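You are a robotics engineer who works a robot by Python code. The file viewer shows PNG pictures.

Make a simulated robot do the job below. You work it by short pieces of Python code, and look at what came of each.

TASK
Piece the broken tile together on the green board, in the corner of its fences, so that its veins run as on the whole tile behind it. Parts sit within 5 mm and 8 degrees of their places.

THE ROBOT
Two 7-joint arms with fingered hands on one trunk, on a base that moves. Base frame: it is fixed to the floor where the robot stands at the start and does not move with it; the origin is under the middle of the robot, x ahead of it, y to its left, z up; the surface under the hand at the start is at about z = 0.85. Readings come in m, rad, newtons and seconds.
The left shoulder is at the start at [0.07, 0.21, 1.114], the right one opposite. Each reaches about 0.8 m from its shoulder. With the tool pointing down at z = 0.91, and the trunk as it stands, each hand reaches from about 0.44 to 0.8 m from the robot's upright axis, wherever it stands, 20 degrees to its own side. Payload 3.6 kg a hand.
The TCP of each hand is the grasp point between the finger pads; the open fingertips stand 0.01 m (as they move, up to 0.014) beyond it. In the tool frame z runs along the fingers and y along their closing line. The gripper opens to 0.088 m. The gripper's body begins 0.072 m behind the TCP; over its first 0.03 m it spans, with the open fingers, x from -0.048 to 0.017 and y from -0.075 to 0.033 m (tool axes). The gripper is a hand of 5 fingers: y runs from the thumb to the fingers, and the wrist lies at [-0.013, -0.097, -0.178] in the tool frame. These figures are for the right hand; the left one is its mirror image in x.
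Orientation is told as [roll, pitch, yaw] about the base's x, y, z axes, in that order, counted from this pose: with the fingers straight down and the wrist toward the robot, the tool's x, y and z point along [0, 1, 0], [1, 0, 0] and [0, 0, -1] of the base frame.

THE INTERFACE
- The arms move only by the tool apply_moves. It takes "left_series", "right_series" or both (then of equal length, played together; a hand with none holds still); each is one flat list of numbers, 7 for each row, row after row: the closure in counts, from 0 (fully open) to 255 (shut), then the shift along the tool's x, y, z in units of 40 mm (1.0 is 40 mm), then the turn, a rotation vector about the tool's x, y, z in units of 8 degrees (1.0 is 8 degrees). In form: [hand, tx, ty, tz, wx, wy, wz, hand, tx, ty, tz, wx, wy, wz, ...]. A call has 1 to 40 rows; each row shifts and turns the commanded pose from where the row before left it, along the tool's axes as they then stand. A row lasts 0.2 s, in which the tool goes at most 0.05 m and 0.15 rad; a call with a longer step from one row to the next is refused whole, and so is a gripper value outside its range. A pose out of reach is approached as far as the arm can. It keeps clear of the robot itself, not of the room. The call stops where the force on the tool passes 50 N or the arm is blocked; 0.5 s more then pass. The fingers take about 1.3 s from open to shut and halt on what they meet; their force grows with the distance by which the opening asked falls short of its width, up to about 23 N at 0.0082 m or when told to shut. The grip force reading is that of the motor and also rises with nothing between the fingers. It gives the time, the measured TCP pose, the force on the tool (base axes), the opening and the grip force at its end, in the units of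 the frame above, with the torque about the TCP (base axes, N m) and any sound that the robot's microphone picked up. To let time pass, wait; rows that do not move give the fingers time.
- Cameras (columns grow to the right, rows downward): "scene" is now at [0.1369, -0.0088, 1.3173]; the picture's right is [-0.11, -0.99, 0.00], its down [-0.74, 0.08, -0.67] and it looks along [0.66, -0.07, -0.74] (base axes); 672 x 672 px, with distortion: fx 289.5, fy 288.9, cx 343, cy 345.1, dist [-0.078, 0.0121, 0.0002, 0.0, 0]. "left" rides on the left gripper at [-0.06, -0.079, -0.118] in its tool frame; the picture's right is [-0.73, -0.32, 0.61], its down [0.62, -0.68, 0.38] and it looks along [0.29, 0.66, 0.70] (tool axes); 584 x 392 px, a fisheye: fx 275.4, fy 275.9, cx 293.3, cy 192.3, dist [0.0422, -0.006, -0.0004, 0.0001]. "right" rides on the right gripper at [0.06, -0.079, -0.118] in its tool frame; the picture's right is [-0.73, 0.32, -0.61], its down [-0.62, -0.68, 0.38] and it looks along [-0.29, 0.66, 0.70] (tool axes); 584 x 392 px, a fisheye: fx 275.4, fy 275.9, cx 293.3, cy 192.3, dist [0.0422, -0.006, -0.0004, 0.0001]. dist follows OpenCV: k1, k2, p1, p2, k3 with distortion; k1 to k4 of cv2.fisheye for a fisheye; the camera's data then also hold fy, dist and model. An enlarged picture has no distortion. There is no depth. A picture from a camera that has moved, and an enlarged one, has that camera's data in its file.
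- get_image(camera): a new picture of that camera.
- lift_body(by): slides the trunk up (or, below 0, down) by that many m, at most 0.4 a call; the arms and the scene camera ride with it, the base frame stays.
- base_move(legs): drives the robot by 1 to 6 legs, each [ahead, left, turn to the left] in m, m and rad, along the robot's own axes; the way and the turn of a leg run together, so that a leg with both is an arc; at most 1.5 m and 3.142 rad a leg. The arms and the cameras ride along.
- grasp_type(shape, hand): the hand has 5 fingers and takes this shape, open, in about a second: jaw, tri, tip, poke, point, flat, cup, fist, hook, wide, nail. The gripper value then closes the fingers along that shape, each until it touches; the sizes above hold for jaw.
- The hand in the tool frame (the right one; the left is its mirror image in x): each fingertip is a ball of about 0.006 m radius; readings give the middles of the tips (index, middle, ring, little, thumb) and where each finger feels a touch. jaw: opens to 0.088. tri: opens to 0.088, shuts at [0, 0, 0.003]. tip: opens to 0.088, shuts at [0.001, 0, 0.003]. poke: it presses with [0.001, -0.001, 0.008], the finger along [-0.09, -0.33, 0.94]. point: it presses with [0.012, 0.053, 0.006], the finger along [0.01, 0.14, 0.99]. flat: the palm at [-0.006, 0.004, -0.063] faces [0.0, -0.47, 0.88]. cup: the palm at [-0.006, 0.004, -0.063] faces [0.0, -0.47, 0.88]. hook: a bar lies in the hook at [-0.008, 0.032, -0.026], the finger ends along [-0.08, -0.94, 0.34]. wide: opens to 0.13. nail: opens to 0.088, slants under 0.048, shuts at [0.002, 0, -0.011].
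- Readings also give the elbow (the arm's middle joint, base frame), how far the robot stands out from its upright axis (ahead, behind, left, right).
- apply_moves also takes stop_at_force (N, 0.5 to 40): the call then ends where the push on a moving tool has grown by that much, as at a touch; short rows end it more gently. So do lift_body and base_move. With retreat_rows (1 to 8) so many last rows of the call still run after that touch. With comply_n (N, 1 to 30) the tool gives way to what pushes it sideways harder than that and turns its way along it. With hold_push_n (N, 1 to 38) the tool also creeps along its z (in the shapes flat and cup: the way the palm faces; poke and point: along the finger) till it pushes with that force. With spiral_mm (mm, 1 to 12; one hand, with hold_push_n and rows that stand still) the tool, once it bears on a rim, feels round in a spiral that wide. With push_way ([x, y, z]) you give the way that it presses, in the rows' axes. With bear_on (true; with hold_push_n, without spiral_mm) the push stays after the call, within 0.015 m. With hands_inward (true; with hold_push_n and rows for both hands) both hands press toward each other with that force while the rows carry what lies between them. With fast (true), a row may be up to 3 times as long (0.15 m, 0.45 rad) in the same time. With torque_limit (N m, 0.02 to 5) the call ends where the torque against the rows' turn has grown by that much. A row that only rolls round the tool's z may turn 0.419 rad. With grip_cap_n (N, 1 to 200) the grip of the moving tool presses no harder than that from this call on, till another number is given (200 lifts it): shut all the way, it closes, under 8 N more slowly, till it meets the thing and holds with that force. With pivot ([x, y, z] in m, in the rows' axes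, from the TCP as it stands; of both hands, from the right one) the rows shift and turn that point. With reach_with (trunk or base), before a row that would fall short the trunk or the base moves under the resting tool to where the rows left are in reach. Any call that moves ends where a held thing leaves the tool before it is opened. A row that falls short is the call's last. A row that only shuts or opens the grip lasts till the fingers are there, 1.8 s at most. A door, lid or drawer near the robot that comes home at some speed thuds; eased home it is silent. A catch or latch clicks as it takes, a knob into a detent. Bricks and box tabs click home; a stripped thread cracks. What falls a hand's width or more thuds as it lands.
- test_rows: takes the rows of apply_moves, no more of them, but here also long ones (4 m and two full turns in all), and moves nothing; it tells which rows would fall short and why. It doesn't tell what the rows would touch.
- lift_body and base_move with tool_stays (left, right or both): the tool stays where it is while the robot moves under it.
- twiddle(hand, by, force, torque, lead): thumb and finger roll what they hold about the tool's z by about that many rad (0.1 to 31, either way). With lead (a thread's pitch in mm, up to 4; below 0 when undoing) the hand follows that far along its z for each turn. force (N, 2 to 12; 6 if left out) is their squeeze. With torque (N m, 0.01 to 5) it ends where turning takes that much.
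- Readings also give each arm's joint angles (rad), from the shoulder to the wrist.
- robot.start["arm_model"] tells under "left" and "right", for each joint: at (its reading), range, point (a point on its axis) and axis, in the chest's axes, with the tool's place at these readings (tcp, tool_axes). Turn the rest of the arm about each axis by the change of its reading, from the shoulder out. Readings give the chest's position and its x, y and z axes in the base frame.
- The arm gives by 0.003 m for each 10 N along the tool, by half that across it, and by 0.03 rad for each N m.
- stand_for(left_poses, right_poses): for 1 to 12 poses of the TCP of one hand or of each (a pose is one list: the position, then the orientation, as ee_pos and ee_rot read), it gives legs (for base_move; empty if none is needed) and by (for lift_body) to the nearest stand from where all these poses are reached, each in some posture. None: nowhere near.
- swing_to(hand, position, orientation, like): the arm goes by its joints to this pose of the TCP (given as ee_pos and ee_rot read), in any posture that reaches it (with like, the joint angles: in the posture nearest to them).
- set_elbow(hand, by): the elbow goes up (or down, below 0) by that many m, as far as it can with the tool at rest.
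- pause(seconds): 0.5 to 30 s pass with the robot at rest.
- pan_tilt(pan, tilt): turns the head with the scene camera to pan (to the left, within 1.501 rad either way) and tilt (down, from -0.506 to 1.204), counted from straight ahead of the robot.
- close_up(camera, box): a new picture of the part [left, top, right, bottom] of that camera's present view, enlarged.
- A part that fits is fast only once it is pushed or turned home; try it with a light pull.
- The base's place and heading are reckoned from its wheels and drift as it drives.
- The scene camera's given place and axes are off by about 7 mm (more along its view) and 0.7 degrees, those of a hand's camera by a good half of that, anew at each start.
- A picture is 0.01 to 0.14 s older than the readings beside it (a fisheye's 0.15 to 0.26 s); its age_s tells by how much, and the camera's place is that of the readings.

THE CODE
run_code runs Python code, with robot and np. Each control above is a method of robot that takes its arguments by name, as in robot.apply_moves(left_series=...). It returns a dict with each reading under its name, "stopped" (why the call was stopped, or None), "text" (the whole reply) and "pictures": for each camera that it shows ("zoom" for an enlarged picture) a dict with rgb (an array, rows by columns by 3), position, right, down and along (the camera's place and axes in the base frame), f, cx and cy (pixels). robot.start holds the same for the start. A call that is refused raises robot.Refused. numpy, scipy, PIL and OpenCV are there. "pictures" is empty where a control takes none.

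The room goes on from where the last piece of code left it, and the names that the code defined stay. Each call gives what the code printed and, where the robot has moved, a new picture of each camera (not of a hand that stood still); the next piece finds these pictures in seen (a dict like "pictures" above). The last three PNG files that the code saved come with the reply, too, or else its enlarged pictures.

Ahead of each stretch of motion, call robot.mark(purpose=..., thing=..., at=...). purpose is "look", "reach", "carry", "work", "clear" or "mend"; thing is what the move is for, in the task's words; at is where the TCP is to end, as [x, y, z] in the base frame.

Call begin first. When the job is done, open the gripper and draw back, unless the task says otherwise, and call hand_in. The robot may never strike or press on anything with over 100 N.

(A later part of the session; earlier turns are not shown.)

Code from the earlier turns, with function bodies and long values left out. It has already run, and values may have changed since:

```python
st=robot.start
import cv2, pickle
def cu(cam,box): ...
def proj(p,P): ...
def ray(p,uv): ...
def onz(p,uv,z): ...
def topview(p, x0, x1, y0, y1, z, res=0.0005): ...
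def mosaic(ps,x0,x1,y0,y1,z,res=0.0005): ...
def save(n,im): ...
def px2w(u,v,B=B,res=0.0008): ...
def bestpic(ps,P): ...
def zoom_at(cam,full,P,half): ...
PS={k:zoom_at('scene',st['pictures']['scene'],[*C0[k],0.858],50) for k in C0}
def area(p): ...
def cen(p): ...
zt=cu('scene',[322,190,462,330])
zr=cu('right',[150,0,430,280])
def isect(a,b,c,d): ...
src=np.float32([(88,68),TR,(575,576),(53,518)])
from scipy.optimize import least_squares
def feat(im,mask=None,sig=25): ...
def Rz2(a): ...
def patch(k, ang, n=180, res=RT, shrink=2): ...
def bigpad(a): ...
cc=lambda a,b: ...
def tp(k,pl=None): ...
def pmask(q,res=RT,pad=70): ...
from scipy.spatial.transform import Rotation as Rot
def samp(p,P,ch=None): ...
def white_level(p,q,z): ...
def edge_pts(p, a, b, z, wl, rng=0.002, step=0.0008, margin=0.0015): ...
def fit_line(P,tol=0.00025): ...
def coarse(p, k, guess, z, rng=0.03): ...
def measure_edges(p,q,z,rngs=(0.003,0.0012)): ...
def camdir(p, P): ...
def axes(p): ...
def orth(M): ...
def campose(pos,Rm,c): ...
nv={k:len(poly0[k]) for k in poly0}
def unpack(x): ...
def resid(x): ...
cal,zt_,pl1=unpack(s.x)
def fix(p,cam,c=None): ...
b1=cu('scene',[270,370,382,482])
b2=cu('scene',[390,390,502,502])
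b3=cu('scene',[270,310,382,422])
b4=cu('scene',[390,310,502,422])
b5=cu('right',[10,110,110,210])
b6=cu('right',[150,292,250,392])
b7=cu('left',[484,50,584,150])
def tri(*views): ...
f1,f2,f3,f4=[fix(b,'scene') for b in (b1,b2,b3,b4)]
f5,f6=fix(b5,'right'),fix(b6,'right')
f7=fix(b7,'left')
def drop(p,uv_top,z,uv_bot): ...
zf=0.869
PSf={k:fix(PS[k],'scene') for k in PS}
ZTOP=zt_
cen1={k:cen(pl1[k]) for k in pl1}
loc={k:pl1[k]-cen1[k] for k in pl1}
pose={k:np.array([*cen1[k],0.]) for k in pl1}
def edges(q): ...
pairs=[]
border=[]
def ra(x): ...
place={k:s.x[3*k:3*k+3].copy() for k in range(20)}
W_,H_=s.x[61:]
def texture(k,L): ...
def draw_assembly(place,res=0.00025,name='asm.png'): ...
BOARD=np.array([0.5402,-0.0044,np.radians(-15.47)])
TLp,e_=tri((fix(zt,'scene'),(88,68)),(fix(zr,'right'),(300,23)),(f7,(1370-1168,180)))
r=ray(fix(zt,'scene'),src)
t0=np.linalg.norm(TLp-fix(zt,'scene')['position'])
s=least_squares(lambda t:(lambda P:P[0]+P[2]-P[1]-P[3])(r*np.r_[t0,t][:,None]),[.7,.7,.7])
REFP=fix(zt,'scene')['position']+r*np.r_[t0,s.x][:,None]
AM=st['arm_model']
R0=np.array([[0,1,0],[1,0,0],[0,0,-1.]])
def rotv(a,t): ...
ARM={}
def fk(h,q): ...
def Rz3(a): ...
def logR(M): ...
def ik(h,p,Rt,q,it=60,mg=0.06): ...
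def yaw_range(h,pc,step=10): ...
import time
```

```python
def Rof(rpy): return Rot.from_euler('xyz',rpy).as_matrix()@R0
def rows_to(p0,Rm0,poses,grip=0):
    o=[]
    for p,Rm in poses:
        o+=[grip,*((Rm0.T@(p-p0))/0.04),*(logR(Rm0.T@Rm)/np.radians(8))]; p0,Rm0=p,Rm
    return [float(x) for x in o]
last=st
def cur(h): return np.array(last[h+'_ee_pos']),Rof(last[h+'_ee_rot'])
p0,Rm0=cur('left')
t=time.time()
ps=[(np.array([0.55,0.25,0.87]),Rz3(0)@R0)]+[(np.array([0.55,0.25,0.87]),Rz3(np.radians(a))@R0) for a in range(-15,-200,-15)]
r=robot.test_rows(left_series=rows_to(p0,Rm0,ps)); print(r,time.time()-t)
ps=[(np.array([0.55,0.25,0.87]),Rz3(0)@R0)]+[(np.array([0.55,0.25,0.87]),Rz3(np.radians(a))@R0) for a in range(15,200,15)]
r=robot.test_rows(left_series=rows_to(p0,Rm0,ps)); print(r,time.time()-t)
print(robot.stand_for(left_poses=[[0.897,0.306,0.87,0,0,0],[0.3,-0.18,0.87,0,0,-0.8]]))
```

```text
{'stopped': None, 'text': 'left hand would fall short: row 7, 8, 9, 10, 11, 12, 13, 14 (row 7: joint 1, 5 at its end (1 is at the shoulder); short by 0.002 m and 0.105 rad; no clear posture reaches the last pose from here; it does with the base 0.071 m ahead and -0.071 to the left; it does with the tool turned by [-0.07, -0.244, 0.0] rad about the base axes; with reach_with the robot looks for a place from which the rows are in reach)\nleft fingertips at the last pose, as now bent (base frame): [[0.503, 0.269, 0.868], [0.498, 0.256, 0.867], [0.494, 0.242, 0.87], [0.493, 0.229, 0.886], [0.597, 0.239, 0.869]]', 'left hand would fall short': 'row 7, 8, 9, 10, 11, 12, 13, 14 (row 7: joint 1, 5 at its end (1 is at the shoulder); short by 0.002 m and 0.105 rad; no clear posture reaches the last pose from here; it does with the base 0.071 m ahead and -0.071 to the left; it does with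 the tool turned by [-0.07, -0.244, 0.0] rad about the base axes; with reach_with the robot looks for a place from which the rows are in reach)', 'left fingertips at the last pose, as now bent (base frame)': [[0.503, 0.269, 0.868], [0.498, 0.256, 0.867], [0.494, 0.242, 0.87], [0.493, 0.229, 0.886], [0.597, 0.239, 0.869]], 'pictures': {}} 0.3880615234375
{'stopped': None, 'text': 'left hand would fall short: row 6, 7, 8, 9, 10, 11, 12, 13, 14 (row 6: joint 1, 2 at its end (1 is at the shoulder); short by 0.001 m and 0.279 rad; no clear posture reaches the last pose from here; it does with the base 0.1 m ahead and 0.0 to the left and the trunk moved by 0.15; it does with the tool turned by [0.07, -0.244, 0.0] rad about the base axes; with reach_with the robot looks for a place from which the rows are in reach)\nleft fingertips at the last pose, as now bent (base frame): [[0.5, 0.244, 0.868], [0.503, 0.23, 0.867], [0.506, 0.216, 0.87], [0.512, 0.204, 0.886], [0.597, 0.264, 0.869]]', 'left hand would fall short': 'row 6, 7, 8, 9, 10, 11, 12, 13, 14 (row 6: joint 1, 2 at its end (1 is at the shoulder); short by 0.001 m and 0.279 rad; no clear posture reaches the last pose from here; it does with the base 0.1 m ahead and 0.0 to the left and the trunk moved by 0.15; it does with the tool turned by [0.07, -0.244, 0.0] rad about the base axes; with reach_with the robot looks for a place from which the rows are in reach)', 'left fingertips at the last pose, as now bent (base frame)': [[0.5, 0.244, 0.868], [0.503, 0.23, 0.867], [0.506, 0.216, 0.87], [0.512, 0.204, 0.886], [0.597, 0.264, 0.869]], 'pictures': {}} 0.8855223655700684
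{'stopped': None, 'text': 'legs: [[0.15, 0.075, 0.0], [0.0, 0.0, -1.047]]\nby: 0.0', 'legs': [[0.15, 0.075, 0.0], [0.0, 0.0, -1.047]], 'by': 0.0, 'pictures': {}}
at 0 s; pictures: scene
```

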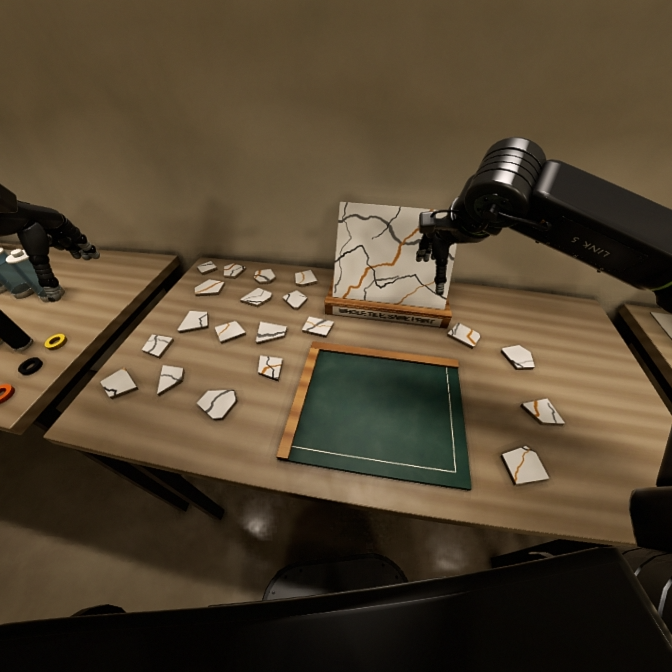

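```python
Z={}
for h in ARM:
    P,Rm,pts,axs=fk(h,np.zeros(7)); Z[h]=dict(P=P,R=Rm,pts=pts,axs=axs)
    print(h,np.round(P,4)); print(np.round(np.c_[pts,axs],4)); print(np.round(Rm,3))
```

```text
left [ 0.0397  0.1977 -0.7979]
[[ 6.730e-02  1.420e-01  3.000e-04  0.000e+00 -1.000e+00 -3.000e-04]
 [ 6.730e-02  2.100e-01  4.000e-04  1.000e+00  0.000e+00  2.300e-03]
 [ 6.750e-02  2.101e-01 -9.160e-02 -2.400e-03 -3.000e-04  1.000e+00]
 [ 9.710e-02  2.101e-01 -3.063e-01 -0.000e+00 -1.000e+00 -2.000e-04]
 [ 6.830e-02  2.101e-01 -3.995e-01 -2.500e-03 -2.000e-04  1.000e+00]
 [ 6.880e-02  2.102e-01 -5.976e-01 -1.000e-04 -1.000e+00 -2.000e-04]
 [ 6.890e-02  2.102e-01 -6.526e-01 -2.600e-03 -2.000e-04  1.000e+00]]
[[ 0.   0.8 -0.6]
 [ 1.   0.   0. ]
 [ 0.  -0.6 -0.8]]
right [ 0.0394 -0.1978 -0.798 ]
[[ 6.730e-02 -1.427e-01  3.000e-04  0.000e+00 -1.000e+00 -3.000e-04]
 [ 6.720e-02 -2.106e-01  3.000e-04 -1.000e+00  0.000e+00 -2.400e-03]
 [ 6.750e-02 -2.105e-01 -9.180e-02  2.400e-03  2.000e-04 -1.000e+00]
 [ 9.710e-02 -2.105e-01 -3.064e-01  1.000e-04 -1.000e+00 -3.000e-04]
 [ 6.820e-02 -2.105e-01 -3.996e-01  2.500e-03  2.000e-04 -1.000e+00]
 [ 6.870e-02 -2.104e-01 -5.976e-01  1.000e-04 -1.000e+00 -2.000e-04]
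 [ 6.880e-02 -2.104e-01 -6.526e-01  2.500e-03  2.000e-04 -1.000e+00]]
[[-0.   0.8 -0.6]
 [ 1.   0.   0. ]
 [ 0.  -0.6 -0.8]]
at 0 s; pictures: none, as the robot has not moved
```

```python
U_=np.array([0.0292,0,-0.3068]); V_=np.array([-0.0292,0,-0.2912])
RZ={h:np.array([[0,0.7985,-0.602],[1,0,0],[0,-0.602,-0.7985]]) for h in ARM}
WT={h:RZ[h].T@(Z[h]['pts'][5]-Z[h]['P']) for h in ARM}; print(WT)
SW=np.radians(np.arange(-180,180,5.))
def aik(h,p,Rt):
    """p,Rt in chest frame. returns q (2,nsw,7), margin (2,nsw), elbow"""
    s_=1 if h=='left' else -1; S=np.array([0.0673,s_*0.2102,0.0003]); W=p+Rt@WT[h]; d=W-S; D=np.linalg.norm(d)
    lu,lv=np.linalg.norm(U_),np.linalg.norm(V_); c=(D*D-lu*lu-lv*lv)/(2*lu*lv)
    if abs(c)>=1: return None
    q4=np.arccos(c)+np.arctan2(U_[0],-U_[2])+np.arctan2(-V_[0],-V_[2])
    Re=rotv((0,-1.,0),q4); w=U_+Re@V_; w/=np.linalg.norm(w); B0=np.stack([w,[0,1,0],np.cross(w,[0,1,0])],1)
    n_=d/D; e1=np.cross([0,0,1.],n_); e1/=np.linalg.norm(e1); e2=np.cross(n_,e1)
    Y=np.cos(SW)[:,None]*e1+np.sin(SW)[:,None]*e2
    B1=np.stack([np.tile(n_,(len(SW),1)),Y,np.cross(n_,Y)],2); Rs=B1@B0.T
    Rw=Re.T@Rs.transpose(0,2,1)@(Rt@RZ[h].T)
    # Rs=Ry(a)Rx(b)Rz(c)
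    b=np.arcsin(np.clip(-Rs[:,1,2],-1,1)); a=np.arctan2(Rs[:,0,2],Rs[:,2,2]); c=np.arctan2(Rs[:,1,0],Rs[:,1,1])
    wrap=lambda x:(x+np.pi)%(2*np.pi)-np.pi
    sh=[np.stack([-a,s_*b,s_*c],1),np.stack([wrap(-a+np.pi),wrap(s_*(np.pi-b)),wrap(s_*(c+np.pi))],1)]
    be=np.arccos(np.clip(Rw[:,2,2],-1,1)); al=np.arctan2(Rw[:,1,2],Rw[:,0,2]); ga=np.arctan2(Rw[:,2,1],-Rw[:,2,0])
    wr=[np.stack([s_*al,-be,s_*ga],1),np.stack([wrap(s_*(al+np.pi)),be,wrap(s_*(ga+np.pi))],1)]
    q=np.array([np.c_[x,np.full(len(SW),q4),y] for x in sh for y in wr]); lim=ARM[h]['lim']
    mg=np.minimum(q-lim[:,0],lim[:,1]-q).min(-1); mg=np.minimum(mg,q4-0.3)
    E=S+Rs@U_
    # rough self-collision: elbow, forearm, wrist against trunk box
    for f_ in (0,0.33,0.66,1):
        Pp=E+(W-E)*f_; dx=np.maximum(np.abs(Pp[:,0]+0.02)-0.16,0); dy=np.maximum(np.abs(Pp[:,1])-0.14,0)
        mg=np.minimum(mg,(np.hypot(dx,dy)-0.07)*10)
    mg=np.minimum(mg,(E[:,2]-p[2]-0.09)*10)
    return q,mg,E
q,mg,E=aik('left',ARM['left']['tcp'],ARM['left']['R']); i=np.unravel_index(np.linalg.norm(q-ARM['left']['at'],axis=-1).argmin(),mg.shape); print(q[i],ARM['left']['at'],i)
q,mg,E=aik('right',ARM['right']['tcp'],ARM['right']['R']); i=np.unravel_index(np.linalg.norm(q-ARM['right']['at'],axis=-1).argmin(),mg.shape); print(q[i],ARM['right']['at'],i)
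def ystr(h,p):
    o=''
    for y in range(-240,181,15):
        r=aik(h,p,Rz3(np.radians(y))@R0)
        if r is None: o+='.'; continue
        m=r[1].max(1); a=max(m[0],m[2])>0.05; b=max(m[1],m[3])>0.05
        o+='#' if a and b else 'a' if a else 'b' if b else '-'
    return o[:16]+'|'+o[16:]
for dz in (-0.15,-0.25,-0.35,-0.45):
  print('tcp z rel chest',dz)
  for x in (0.7,0.6,0.5,0.4,0.3):
    print(x,'  '.join(ystr('left',np.array([x,y,dz])) for y in (0.5,0.35,0.2,0.05,-0.1)))
```

```text
{'left': array([ 0.01251169, -0.09735536, -0.17753339]), 'right': array([-0.01256428, -0.09720959, -0.17767932])}
[-0.18554961  2.13283455  0.44696473  1.91465403  1.79877181 -1.02534152
  0.6283983 ] [-0.20351  2.11866  0.47211  1.91148  1.78669 -1.04214  0.63041] (np.int64(2), np.int64(58))
[ 1.88777305  0.96132111 -1.58319176  1.94484509 -1.85597051  1.37742825
 -2.12898268] [ 1.82614  0.95836 -1.50936  1.94255 -1.87658  1.41197 -2.13995] (np.int64(1), np.int64(18))
tcp z rel chest -0.15
0.7 ................|..#..........  ..............##|######.......  .............###|#####........  ............-#a#|####.........  ................|.............
0.6 .............-##|########.....  --........-#####|#####bb#--...  --......--######|#####-----...  ........-####a##|#####--......  ..........######|###-.........
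0.5 ##---.....--####|##########---  -b--------######|######---b---  --------########|#####--------  -------#########|######-------  ......--########|###----......
0.4 ###b-------#####|###########b-  ---b----b#######|#######----b-  -------########-|---###-------  -----b##########|#######------  ------##########|###----------
0.3 #####b----b#####|#############  ----##########--|------------#  -----######-----|-------b-----  b##########-----|---###bbb####  ----###########-|------------#
tcp z rel chest -0.25
0.7 ................|.............  ..............##|#####........  .............###|#####........  .............###|###..........  ................|.............
0.6 ..............##|########.....  #-........-#####|######b##-...  -.......-#######|######---....  .........#######|#####--......  ..........######|###-.........
0.5 ##--......--####|##########--.  -b#------#######|#######--b#--  -------#########|######-------  ------b#########|######-------  ......-#########|###----......
0.4 ####b-----######|############b  ---#############|########---##  -----##########-|--#-#-b------  b--########a####|#######bb--##  -----###########|###----------
0.3 ################|#############  bb#############-|-------bbb###  ###########-----|------#######  ###########-----|---bbb#######  ---############-|-----------##
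tcp z rel chest -0.35
0.7 ................|.............  ...............#|####.........  ..............##|####.........  ..............##|##...........  ................|.............
0.6 ..............##|#######......  -..........#####|########-....  ..........######|#######-.....  .........-######|#####-.......  ...........#####|###..........
0.5 ##b........-####|##########b..  b##-----b#######|#######-b##--  ------##########|#######------  ------##########|######-------  .......#########|###---.......
0.4 #####-----######|#############  --##############|#####-----###  b###############|a##---bbb####  ################|####bbbb#####  -----###########|##-----------
0.3 ################|#############  -###############|#--------####  #############---|-------######  #############a--|---b#########  ---############-|-----------##
tcp z rel chest -0.45
0.7 ................|.............  ................|.............  ................|-............  ................|.............  ................|.............
0.6 ................|#####-.......  .............###|#######......  ...........#####|#######......  ...........#####|#####........  .............###|#............
0.5 #............###|#########....  ###-.....#######|###########-.  -------#########|a#######-----  -......#########|#######--....  .........#######|###-.........
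0.4 #####--..-######|#############  b###############|#aa####bb####  b##############a|aa##-bbbb####  ##############aa|####bbbb#####  .....###########|##------.....
0.3 ################|###aa########  ################|#aaa#---#####  ###############a|aa-----######  #############aa-|-----########  ---#########aa#-|-----------##
at 0 s; pictures: none, as the robot has not moved
```

```python
def br(im,g=0.55): return (255*(im/255.)**g).astype(np.uint8)
a=cu('scene',[0,380,292,672]); b=cu('scene',[230,420,482,672]); c=cu('scene',[420,420,672,672]); d=cu('scene',[120,130,360,370])
save('u.png',br(np.vstack([np.hstack([a['rgb'],b['rgb']]),np.hstack([d['rgb'],c['rgb']])])))
e=cu('left',[384,192,584,392]); f_=cu('left',[250,0,450,200]); g=cu('right',[60,0,260,200])
save('u2.png',br(np.hstack([e['rgb'],f_['rgb'],g['rgb']])))
def toT(P,B_=None):
    B_=BOARD if B_ is None else B_; P=np.array(P,float); o=P.copy(); o[...,:2]=(P[...,:2]-B_[:2])@Rz2(B_[2]); return o
def toW(P,B_=None):
    B_=BOARD if B_ is None else B_; P=np.array(P,float); o=P.copy(); o[...,:2]=P[...,:2]@Rz2(B_[2]).T+B_[:2]; return o
S0=fix(st['pictures']['scene'],'scene'); ZTAB=ZTOP-0.008
print(np.round(toT(onz(S0,[(45,437),(199,259),(597,298),(630,537),(300,501),(25,428),(178,256),(622,305)],ZTAB)),3))
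print(np.round(toT(REFP),3))
```

```text
[[-0.278  0.443  0.857]
 [ 0.309  0.447  0.857]
 [ 0.328 -0.716  0.857]
 [-0.271 -0.519  0.857]
 [-0.288 -0.033  0.857]
 [-0.272  0.497  0.857]
 [ 0.316  0.524  0.857]
 [ 0.31  -0.779  0.857]]
[[ 2.510e-01 -1.000e-03  1.076e+00]
 [ 2.510e-01 -2.620e-01  1.076e+00]
 [ 1.440e-01 -2.620e-01  8.960e-01]
 [ 1.440e-01 -1.000e-03  8.960e-01]]
at 0 s; pictures: u.png, u2.png
```

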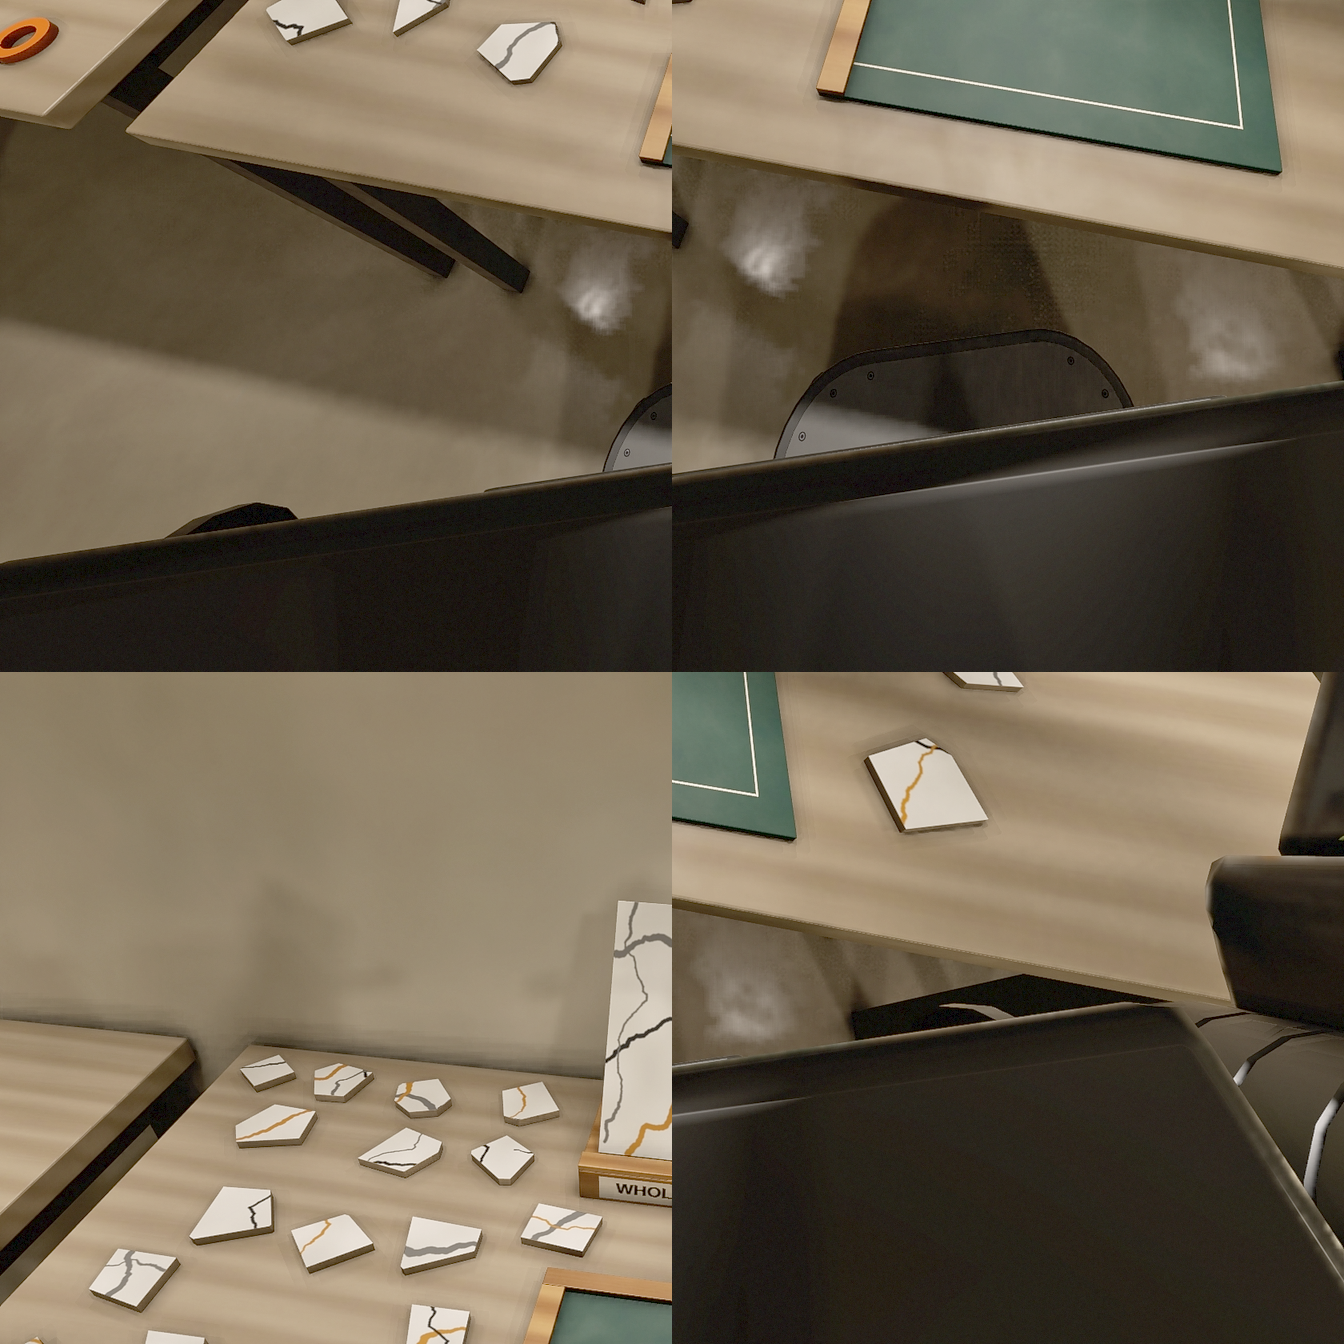

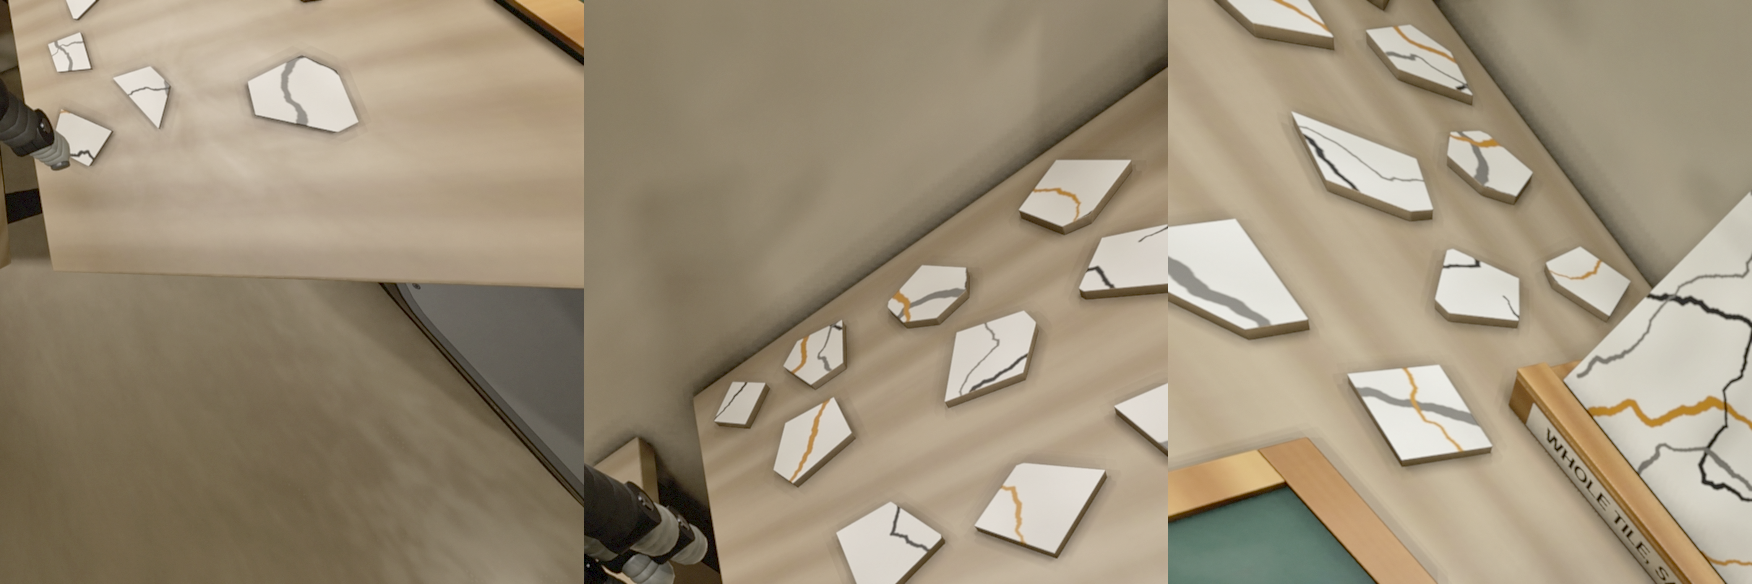

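```python
robot.mark(purpose='reach',thing='corner piece of the broken tile',at=[0.594,0.351,0.87])
last=robot.grasp_type(shape='tri',hand='left'); print(last['text'])
p0,Rm0=cur('left')
for g in (0,50,100,150,200,255):
    r=robot.test_rows(left_series=[g,0,0,0,0,0,0]); print(g,r['text'])
```

```text
time_s: 0.9
left_ee_pos: [0.4928, 0.3247, 1.1198]
left_ee_rot: [0.001, 0.001, 0.0]
left_ft_force: [-0.3, -0.8, 0.8]
left_ft_torque: [0.04, -0.02, 0.0]
left_finger_gap: 0.0865
left_gripper_force: 0.1
left_shape: tri
left_fingertips: [[-0.0072, 0.0489, 0.0013], [0.0067, 0.0498, 0.0029], [0.0214, -0.0064, -0.0426], [0.0309, -0.0077, -0.0469], [0.0001, -0.0495, 0.0015]]
left_joint angles: [-0.204, 2.119, 0.473, 1.909, 1.789, -1.044, 0.628]
left_elbow: [0.1277, 0.4646, 1.2778]
right_ee_pos: [0.5367, -0.2059, 1.0502]
right_ee_rot: [0.0, 0.001, 0.002]
right_ft_force: [-0.1, -0.8, -0.1]
right_ft_torque: [0.01, 0.01, 0.02]
right_finger_gap: 0.0876
right_gripper_force: 0.3
right_shape: jaw
right_fingertips: [[0.0048, 0.0491, 0.0027], [-0.0092, 0.0504, 0.0028], [-0.023, 0.0505, 0.0002], [-0.0358, 0.0474, -0.0156], [0.0002, -0.05, 0.0008]]
right_joint angles: [1.826, 0.958, -1.51, 1.941, -1.876, 1.412, -2.142]
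right_elbow: [0.2624, -0.447, 1.1663]
trunk travel left (down, up): [-0.65, 0.29]
robot x, y, heading: [-0.0008, 0.0032, -0.001]
stands out: [0.602, 0.267, 0.543, 0.51]
chest position: [0.0019, 0.0009, 1.1147]
chest axes: [[1.0, 0.0, -0.0024], [0.0, 1.0, -0.0003], [0.0024, 0.0003, 1.0]]
head pan, tilt: [-0.11, 0.838]
0 every row is in reach
left fingertips at the last pose, as now bent (base frame): [[0.54, 0.319, 1.117], [0.541, 0.333, 1.116], [0.484, 0.347, 1.161], [0.483, 0.357, 1.166], [0.441, 0.326, 1.118]]
50 every row is in reach
left fingertips at the last pose, as now bent (base frame): [[0.54, 0.319, 1.117], [0.541, 0.333, 1.116], [0.484, 0.347, 1.161], [0.483, 0.357, 1.166], [0.441, 0.326, 1.118]]
100 every row is in reach
left fingertips at the last pose, as now bent (base frame): [[0.54, 0.319, 1.117], [0.541, 0.333, 1.116], [0.484, 0.347, 1.161], [0.483, 0.357, 1.166], [0.441, 0.326, 1.118]]
150 every row is in reach
left fingertips at the last pose, as now bent (base frame): [[0.54, 0.319, 1.117], [0.541, 0.333, 1.116], [0.484, 0.347, 1.161], [0.483, 0.357, 1.166], [0.441, 0.326, 1.118]]
200 every row is in reach
left fingertips at the last pose, as now bent (base frame): [[0.54, 0.319, 1.117], [0.541, 0.333, 1.116], [0.484, 0.347, 1.161], [0.483, 0.357, 1.166], [0.441, 0.326, 1.118]]
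255 every row is in reach
left fingertips at the last pose, as now bent (base frame): [[0.54, 0.319, 1.117], [0.541, 0.333, 1.116], [0.484, 0.347, 1.161], [0.483, 0.357, 1.166], [0.441, 0.326, 1.118]]
at 1 s; pictures: scene
```

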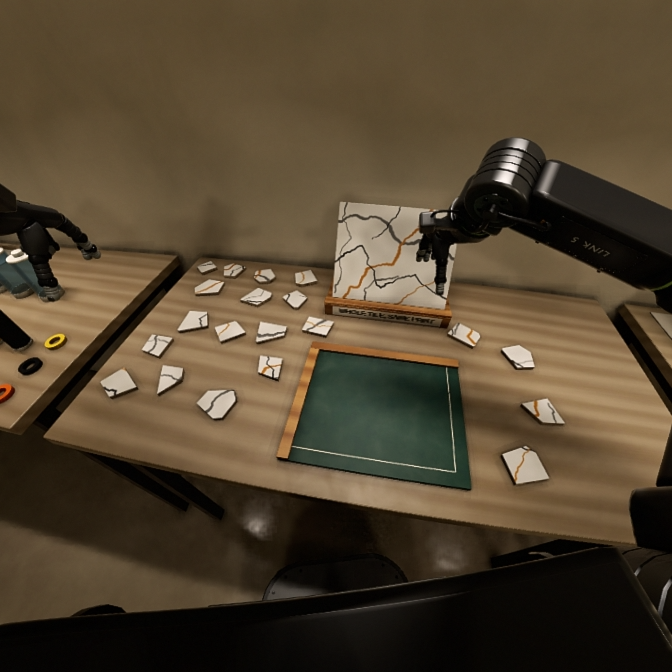

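```python
RB=0.006
def ptpoly(P,q):
    # signed distance of points to convex CCW polygon, closest point
    P=np.atleast_2d(P); a=q; d=np.roll(q,-1,0)-q
    t=np.clip(((P[:,None]-a)*d).sum(-1)/(d*d).sum(-1),0,1); C=a+t[...,None]*d
    D=np.linalg.norm(P[:,None]-C,axis=-1); i=D.argmin(1); r=np.arange(len(P))
    ins=((d[:,0]*(P[:,None,1]-a[:,1])-d[:,1]*(P[:,None,0]-a[:,0]))>0).all(1)
    return np.where(ins,-1,1)*D[r,i],C[r,i]
def contact(q,o,u):
    # ball comes from o+far*u along -u ; returns s, normal
    s_=0.07
    for _ in range(40):
        d,c=ptpoly(o+s_*u,q)
        if d[0]-RB<2e-5: break
        s_-=d[0]-RB
        if s_<0: return None
    nn=o+s_*u-c[0]; return s_,nn/np.linalg.norm(nn)
def sang(u,n_): return np.degrees(np.arctan2(u[0]*n_[1]-u[1]*n_[0],u@n_))
def grasp_geo(q,phi,l):
    u=np.array([np.cos(phi),np.sin(phi)]); v=np.array([-u[1],u[0]]); o=l*v
    cs_=[contact(q,o+.007*v,u),contact(q,o-.007*v,u),contact(q,o,-u)]
    if any(c is None for c in cs_): return None
    an=[sang(u,cs_[0][1]),sang(u,cs_[1][1]),sang(-u,cs_[2][1])]
    sf=(cs_[0][0]+cs_[1][0])/2; stt=cs_[2][0]
    return dict(phi=phi,l=l,an=an,w=sf+stt-2*RB,c=o+u*(sf-stt)/2,tips=np.array([o+.007*v+u*cs_[0][0],o-.007*v+u*cs_[1][0],o-u*stt]),u=u,v=v)
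def qual(q,phi,l):
    g=grasp_geo(q,phi,l)
    if g is None: return None
    def sc(an):
        return max(abs(an[2]),abs(an[0]+an[1])/2,0.6*max(abs(an[0]),abs(an[1])))
    w=[sc(g['an'])]
    for dl in (-.002,.002):
        g2=grasp_geo(q,phi,l+dl); w.append(90 if g2 is None else sc(g2['an']))
    g['q']=max(w)+abs(l)*1000*0.8+0.25*abs(g['an'][0]-g['an'][1])*0.3
    return g
QT={k:loc[k]@Rz2(place[k][2]).T for k in loc}
GR={}
for k in range(20):
    GR[k]={}
    for d in range(-180,180,5):
        gs=[g for g in (qual(QT[k],np.radians(d),l) for l in (-.006,-.004,-.002,0,.002,.004,.006)) if g]
        g=min(gs,key=lambda g:g['q'])
        if g['q']<27 and g['w']<0.074: GR[k][d]=g
    print(k,'d=%d'%((np.degrees(place[k][2]+BOARD[2])+180)%360-180),' '.join('%d:%d'%(d,g['q']) for d,g in GR[k].items()))
```

```text
0 d=-48 -180:1 -175:4 -170:9 -165:14 -160:19 -155:24 -115:25 -110:20 -105:15 -100:10 -95:5 -90:0 -85:5 -80:10 -75:15 -70:20 -65:25 -25:26 -20:21 -15:16 -10:11 -5:6 0:1 5:4 10:9 15:14 20:19 25:24 65:25 70:20 75:15 80:10 85:5 90:0 95:5 100:10 105:15 110:20 115:25 155:26 160:21 165:16 170:11 175:6
1 d=-2 -180:16 -175:21 -170:26 -165:26 -160:22 -155:25 -140:25 -130:22 -125:17 -120:19 -115:24 -110:26 -95:25 -90:20 -85:22 -80:26 -70:26 -30:21 -25:24 -20:19 -15:14 -10:9 -5:11 0:16 5:20 10:21 15:23 20:26 30:25 50:22 55:18 60:20 75:26 85:24 90:20 95:22 115:25 125:23 145:25 160:22 165:16 170:9 175:11
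2 d=162 -180:5 -175:5 -170:10 -165:15 -160:20 -155:25 -150:22 -145:20 -140:24 -130:23 -125:20 -120:18 -115:18 -110:20 -105:22 -95:24 -90:20 -85:18 -80:18 -75:15 -70:18 -65:11 -60:10 -55:15 -50:20 -45:25 -40:24 -30:25 -15:23 -10:16 -5:10 0:5 5:5 10:10 15:16 20:21 25:22 30:26 40:21 45:4 50:9 60:24 65:22 70:26 75:25 80:22 85:25 90:19 95:14 100:16 105:19 110:14 115:9 120:10 125:15 130:20 135:25 140:23 160:23 165:21 170:15 175:10
3 d=-31 -180:1 -175:4 -170:9 -165:14 -160:19 -155:24 -125:26 -115:24 -110:19 -105:14 -100:9 -95:9 -90:14 -85:19 -80:24 -70:23 -65:26 -25:26 -20:21 -15:16 -10:11 -5:6 0:1 5:4 10:9 15:14 20:19 25:26 65:24 70:19 75:14 80:9 85:9 90:14 95:19 100:23 105:24 110:25 160:22 165:16 170:11 175:6
4 d=4 -180:20 -175:15 -170:10 -165:14 -160:19 -155:24 -145:22 -135:24 -110:26 -105:25 -100:20 -95:17 -90:22 -75:22 -70:14 -65:15 -60:20 -5:25 0:20 5:15 10:10 15:14 20:21 25:22 35:26 40:26 45:25 65:24 70:24 75:24 80:19 85:17 90:22 95:24 100:25 105:26 110:21 115:18 120:20 175:25
5 d=27 -180:14 -175:9 -170:4 -165:8 -160:13 -155:18 -150:23 -145:25 -115:24 -110:19 -105:14 -100:9 -95:4 -90:5 -85:10 -80:15 -75:20 -70:24 -10:24 -5:19 0:14 5:9 10:4 15:8 20:13 25:18 30:23 35:23 65:24 70:19 75:14 80:9 85:4 90:5 95:10 100:15 105:20 110:25 170:24 175:19
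6 d=37 -180:3 -175:8 -170:13 -165:18 -160:23 -105:26 -95:24 -90:19 -85:14 -80:15 -75:20 -70:25 -65:24 -60:21 -55:15 -50:23 -25:26 -20:22 -15:17 -10:12 -5:7 0:3 5:8 10:13 15:18 20:23 55:25 60:21 65:21 85:24 90:19 95:14 100:15 105:20 110:23 115:22 160:22 165:17 170:12 175:7
7 d=-108 -180:14 -175:19 -170:24 -150:25 -110:26 -105:21 -100:16 -95:11 -90:14 -85:19 -80:24 -75:24 -35:20 -30:18 -25:23 -15:24 -10:19 -5:14 0:14 5:19 10:24 70:26 75:21 80:16 85:11 90:14 95:19 100:24 110:24 115:25 155:25 160:24 165:24 170:19 175:14
8 d=140 -180:3 -175:8 -170:13 -165:18 -160:23 -105:24 -100:19 -95:14 -90:9 -85:4 -80:9 -75:14 -70:19 -65:24 -60:24 -25:24 -20:19 -15:14 -10:9 -5:4 0:3 5:8 10:13 15:18 20:23 75:24 80:19 85:14 90:9 95:4 100:9 105:14 110:19 115:24 155:25 160:19 165:14 170:9 175:4
9 d=170 -180:20 -175:19 -170:24 -110:20 -105:15 -100:10 -95:5 -90:6 -85:11 -80:16 -75:21 -70:26 -65:25 -5:25 0:20 5:19 10:24 75:19 80:12 85:5 90:6 95:11 100:16 105:22 140:25 145:20 150:21 175:25
10 d=97 -180:3 -175:8 -170:13 -165:18 -160:23 -115:25 -110:20 -105:15 -100:10 -95:5 -90:0 -85:4 -80:9 -75:14 -70:19 -65:24 -25:26 -20:21 -15:16 -10:11 -5:6 0:3 5:8 10:13 15:18 20:23 65:25 70:20 75:15 80:10 85:5 90:0 95:4 100:9 105:14 110:19 115:24 155:26 160:21 165:16 170:11 175:6
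11 d=91 -180:6 -175:5 -170:10 -165:15 -160:20 -155:25 -115:24 -110:19 -105:14 -100:9 -95:5 -90:10 -85:15 -80:20 -75:25 -20:26 -15:21 -10:16 -5:11 0:6 5:5 10:10 15:15 20:20 25:25 65:24 70:19 75:14 80:9 85:5 90:10 95:15 100:20 105:25 160:26 165:21 170:16 175:11
12 d=-146 -180:1 -175:4 -170:9 -165:14 -160:19 -155:24 -115:22 -110:21 -105:16 -100:11 -95:12 -90:17 -85:22 -25:26 -20:21 -15:16 -10:11 -5:6 0:1 5:4 10:9 15:14 20:19 25:24 65:26 70:21 75:16 80:11 85:12 90:17 95:22 155:26 160:21 165:16 170:11 175:6
13 d=-113 -180:0 -175:5 -170:10 -165:15 -160:21 -25:25 -20:20 -15:15 -10:10 -5:5 0:0 5:5 10:10 15:15 20:20 25:25 115:23 160:24 165:17 170:10 175:5
14 d=-4 -180:16 -175:21 -170:26 -105:25 -100:20 -95:15 -90:10 -85:5 -80:6 -75:11 -70:16 -65:21 -60:24 -35:26 -30:24 -25:21 -20:16 -15:11 -10:6 -5:11 0:16 5:21 10:26 75:25 80:20 85:15 90:10 95:5 100:6 105:11 110:16 115:22 140:26 145:25 150:26 155:21 160:16 165:11 170:6 175:11
15 d=-72 -180:1 -175:4 -170:9 -165:14 -160:19 -155:26 -140:25 -125:24 -120:19 -115:15 -110:23 -105:25 -95:25 -85:25 -80:20 -75:25 -70:18 -65:12 -60:5 -55:4 -50:9 -45:14 -40:19 -35:24 -15:22 -10:15 -5:8 0:1 5:4 10:9 15:14 20:21 55:24 60:19 65:14 70:19 75:23 85:25 95:25 100:20 105:21 110:21 115:24 120:17 125:10 130:11 135:16 140:24 160:24 165:16 170:11 175:6
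16 d=126 -180:5 -175:3 -170:8 -165:13 -160:18 -155:23 -145:24 -110:26 -105:21 -100:16 -95:11 -90:6 -85:1 -80:6 -75:11 -70:16 -65:21 -60:26 -20:26 -15:20 -10:15 -5:10 0:5 5:3 10:8 15:13 20:19 25:26 40:25 70:26 75:21 80:16 85:11 90:6 95:1 100:6 105:11 110:16 115:21 120:26 160:25 165:20 170:15 175:10
17 d=-101 -180:14 -175:20 -170:21 -165:22 -160:25 -155:18 -150:16 -145:20 -140:25 -125:25 -110:24 -105:24 -100:21 -95:15 -90:10 -85:5 -80:9 -75:14 -70:19 -65:24 -60:21 -20:26 -15:26 -10:24 -5:19 0:14 5:19 10:24 15:21 20:20 25:15 30:15 35:20 40:25 45:26 50:24 70:22 75:25 80:20 85:15 90:10 95:5 100:9 105:14 110:20 115:26 120:26 140:25 145:20 150:16 155:19 170:24 175:19
18 d=160 -180:14 -175:19 -170:24 -95:25 -90:20 -85:15 -80:10 -75:14 -70:19 -65:24 -50:26 -35:26 -25:25 -20:20 -15:15 -10:10 -5:9 0:14 5:19 10:24 85:25 90:20 95:15 100:10 105:14 110:19 115:24 120:24 145:26 155:25 160:20 165:15 170:10 175:9
19 d=-15 -180:9 -175:4 -170:9 -165:14 -160:19 -155:24 -115:26 -110:21 -105:16 -100:11 -95:6 -90:1 -85:4 -80:9 -75:15 -70:21 -65:26 -45:22 -20:24 -15:24 -10:19 -5:14 0:9 5:4 10:9 15:14 20:19 25:24 70:21 75:16 80:11 85:6 90:1 95:4 100:9 105:14 110:19 115:24 165:24 170:19 175:14
at 1 s; pictures: none, as the robot has not moved
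```

```python
import multiprocessing as mp
print(mp.cpu_count())
def marg_batch(h,P,Rt,SWs=np.radians(np.arange(-180,180,10.))):
    # P (n,3) chest frame, single Rt -> best margin (n,)
    s_=1 if h=='left' else -1; S=np.array([0.0673,s_*0.2102,0.0003]); W=P+Rt@WT[h]; d=W-S; D=np.linalg.norm(d,axis=1)
    lu,lv=np.linalg.norm(U_),np.linalg.norm(V_); c=(D*D-lu*lu-lv*lv)/(2*lu*lv); ok=np.abs(c)<1
    q4=np.arccos(np.clip(c,-1,1))+np.arctan2(U_[0],-U_[2])+np.arctan2(-V_[0],-V_[2])
    Re=np.zeros((len(P),3,3)); Re[:,0,0]=Re[:,2,2]=np.cos(q4); Re[:,1,1]=1; Re[:,0,2]=-np.sin(q4); Re[:,2,0]=np.sin(q4)
    w=U_+Re@V_; w/=np.linalg.norm(w,axis=1,keepdims=True); ey=np.tile([0,1.,0],(len(P),1)); B0=np.stack([w,ey,np.cross(w,ey)],2)
    n_=d/D[:,None]; e1=np.cross([0,0,1.],n_); e1/=np.linalg.norm(e1,axis=1,keepdims=True)+1e-9; e2=np.cross(n_,e1)
    Y=np.cos(SWs)[None,:,None]*e1[:,None]+np.sin(SWs)[None,:,None]*e2[:,None]; N=np.broadcast_to(n_[:,None],Y.shape)
    Rs=np.stack([N,Y,np.cross(N,Y)],3)@B0.transpose(0,2,1)[:,None]
    Rw=Re.transpose(0,2,1)[:,None]@Rs.transpose(0,1,3,2)@(Rt@RZ[h].T)
    lim=ARM[h]['lim']; wrap=lambda x:(x+np.pi)%(2*np.pi)-np.pi
    M=lambda x,i:np.minimum(x-lim[i,0],lim[i,1]-x)
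    b=np.arcsin(np.clip(-Rs[...,1,2],-1,1)); a=np.arctan2(Rs[...,0,2],Rs[...,2,2]); c=np.arctan2(Rs[...,1,0],Rs[...,1,1])
    m1=np.maximum(np.minimum.reduce([M(-a,0),M(s_*b,1),M(s_*c,2)]),np.minimum.reduce([M(wrap(-a+np.pi),0),M(wrap(s_*(np.pi-b)),1),M(wrap(s_*(c+np.pi)),2)]))
    be=np.arccos(np.clip(Rw[...,2,2],-1,1)); al=np.arctan2(Rw[...,1,2],Rw[...,0,2]); ga=np.arctan2(Rw[...,2,1],-Rw[...,2,0])
    m2=np.maximum(np.minimum(M(al,4),M(ga,6)),np.minimum(M(wrap(al+np.pi),4),M(wrap(ga+np.pi),6)))
    mg=np.minimum.reduce([m1,m2,M(be,5)]); mg=np.minimum(mg,np.minimum(M(q4,3),q4-0.35)[:,None])
    E=S+Rs@U_
    for f_ in (0,0.5,1):
        Pp=E+(W[:,None]-E)*f_; dx=np.maximum(np.abs(Pp[...,0]+0.02)-0.16,0); dy=np.maximum(np.abs(Pp[...,1])-0.14,0)
        mg=np.minimum(mg,(np.hypot(dx,dy)-0.07)*10)
    mg=np.minimum(mg,(E[...,2]-P[:,None,2]-0.09)*10)
    return np.where(ok,mg.max(1),-0.5)
gx=np.arange(0.05,0.86,0.025); gy=np.arange(-0.45,0.86,0.025); gz=np.array([0,0.05,0.1,0.15,0.2]); gyaw=np.arange(-180,181,10)
XY=np.stack(np.meshgrid(gx,gy,indexing='ij'),-1).reshape(-1,2)
t=time.time(); LUT=np.zeros((len(gz),len(gx),len(gy),len(gyaw)),np.float32)
for iz,dz in enumerate(gz):
    for iy,y in enumerate(gyaw):
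        LUT[iz,:,:,iy]=marg_batch('left',np.c_[XY,np.full(len(XY),0.875-1.1147-dz)],Rz3(np.radians(y))@R0).reshape(len(gx),len(gy))
print(time.time()-t)
def hand_spheres(h):
    s_=-1 if h=='left' else 1; o=[]
    for z in (-0.03,-0.06,-0.09):
        for y in (-0.035,0,0.035): o.append((-0.014*s_,y if z>-0.08 else y-0.02,z,0.034))
    o+=[(-0.013*s_,-0.055,-0.12,0.05),(-0.013*s_,-0.097,-0.178,0.062),(0.064*s_,-0.088,-0.128,0.034),(0.03*s_,-0.08,-0.13,0.03)]
    return np.array(o)
def obst(P):
    # distance to wall, stand and whole tile (T frame)
    def box(lo,hi): return np.linalg.norm(np.maximum(np.maximum(np.array(lo)-P,P-np.array(hi)),0),axis=-1)
    d1=0.32-P[...,0]; d2=box((0.115,-0.275,0),(0.29,0.014,0.90))
    nn=np.array([-0.86,0,0.511]); f_=(P-[0.144,0,0.896])@nn
    dy=np.maximum(np.maximum(P[...,1]-0.002,-0.264-P[...,1]),0); dzz=np.maximum(P[...,2]-1.08,0)
    d3=np.hypot(np.maximum(np.maximum(f_,dzz),0),dy)
    return np.minimum(np.minimum(d1,d2),d3)
def hand_clear(h,pT,RT_):
    sp=hand_spheres(h); return (obst(pT+sp[:,:3]@RT_.T)-sp[:,3]).min()
PT={k:np.r_[toT(pose[k][:2]),pose[k][2]-BOARD[2]] for k in pose}   # shard poses in the T frame
def pickT(k,g):
    a=PT[k][2]-place[k][2]; return PT[k][:2]+Rz2(a)@g['c'],g['phi']+a
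for k in (0,1,2,3,6,10,16):
    print(k,np.round(PT[k][:2],3),[(d,int(np.degrees(pickT(k,g)[1])+180)%360-180,int(1000*hand_clear('left',np.r_[pickT(k,g)[0],0.868],Rz3(pickT(k,g)[1])@R0))) for d,g in GR[k].items() if g['q']<14])
```

```text
2
5.148622989654541
0 [0.261 0.394] [(-180, -131, -77), (-175, -126, -71), (-170, -121, -65), (-100, -51, -7), (-95, -46, -9), (-90, -41, -10), (-85, -36, -11), (-80, -31, -12), (-10, 39, 5), (-5, 44, 8), (0, 49, 11), (5, 54, 15), (10, 59, 17), (80, 129, -79), (85, 134, -81), (90, 139, -83), (95, 144, -83), (100, 149, -83), (170, -142, -87), (175, -137, -82)]
1 [0.258 0.309] [(-10, -8, -6), (-5, -3, -5), (170, 172, -92), (175, 177, -94)]
2 [0.245 0.21 ] [(-180, 18, 12), (-175, 23, 15), (-170, 28, 17), (-65, 133, -63), (-60, 138, -66), (-5, -168, -83), (0, -163, -82), (5, -158, -80), (10, -153, -77), (45, -118, -43), (50, -113, -37), (115, -48, 7), (120, -43, 5), (175, 12, 10)]
3 [0.254 0.096] [(-180, -148, -85), (-175, -143, -81), (-170, -138, -77), (-100, -68, 5), (-95, -63, 3), (-10, 22, -28), (-5, 27, -34), (0, 32, -34), (5, 37, -34), (10, 42, -34), (80, 112, -62), (85, 117, -64), (170, -159, -91), (175, -154, -89)]
6 [0.16  0.097] [(-180, 143, -36), (-175, 148, -30), (-170, 153, -23), (-10, -48, 31), (-5, -43, 35), (0, -38, 38), (5, -33, 41), (10, -28, 45), (170, 132, -42), (175, 137, -41)]
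10 [0.074 0.02 ] [(-180, 83, 21), (-175, 88, 21), (-170, 93, 19), (-100, 163, -22), (-95, 168, -23), (-90, 173, -25), (-85, 178, -27), (-80, -178, -28), (-10, -108, -6), (-5, -103, -6), (0, -98, -6), (5, -93, -6), (10, -88, -8), (80, -18, -24), (85, -13, -21), (90, -8, -18), (95, -3, -15), (100, 2, -11), (170, 72, 21), (175, 77, 21)]
16 [ 0.105 -0.313] [(-180, 54, -31), (-175, 59, -29), (-170, 64, -26), (-165, 69, -23), (-95, 139, 18), (-90, 144, 15), (-85, 149, 6), (-80, 154, -3), (-75, 159, -12), (-5, -132, -14), (0, -127, -15), (5, -122, -18), (10, -117, -20), (15, -112, -23), (85, -42, -6), (90, -37, -7), (95, -32, -7), (100, -27, -8), (105, -22, -8), (175, 48, -31)]
at 1 s; pictures: none, as the robot has not moved
```

```python
def hand_spheres(h,w=0.065):
    s_=1 if h=='left' else -1; y=w/2+0.006; k_=0.042+(y-0.038)*0.45
    o=[(.007,y,.003,.007),(-.007,y,.003,.007),(0,-y,.002,.007),(.008,(y+k_)/2+.004,-.02,.0095),(-.008,(y+k_)/2+.004,-.02,.0095),
       (.008,k_,-.045,.011),(-.008,k_,-.045,.011),(0,.025,-.07,.02),(.0214,-.0064,-.0426,.008),(.031,-.008,-.047,.008),(.024,.018,-.036,.012),(.037,.012,-.043,.012),
       (0,-y,-.022,.011),(0,-(y+.04)/2,-.05,.015),(.014,0,-.085,.036),(.014,-.045,-.095,.036),(.013,-.07,-.135,.042),(.013,-.097,-.178,.06),(-.064,-.088,-.128,.03),(-.03,-.08,-.135,.025)]
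    o=np.array(o); o[:,0]*=s_; return o
def overlay(p,h,w,rd=None):
    rd=last if rd is None else rd
    im=br(p['rgb']).copy(); P0,Rm=np.array(rd[h+'_ee_pos']),Rof(rd[h+'_ee_rot'])
    for x,y,z,r_ in hand_spheres(h,w):
        P=P0+Rm@[x,y,z]; uv=proj(p,P); cv2.circle(im,tuple(int(v) for v in uv),int(p['f']*r_/((P-p['position'])@p['along'])),(0,255,0),1)
    return im
a=fix(cu('scene',[0,170,130,310]),'scene'); b=fix(cu('scene',[390,120,580,310]),'scene')
save('h.png',np.hstack([overlay(a,'left',0.088),overlay(b,'right',0.088)]))
a=fix(cu('scene',[300,260,400,340]),'scene'); b=fix(cu('left',[440,0,540,100]),'left')
save('h2.png',np.hstack([br(a['rgb'])[:584],br(b['rgb'])])); sa,sb=a,b
```

```text
at 1 s; pictures: h.png, h2.png
```

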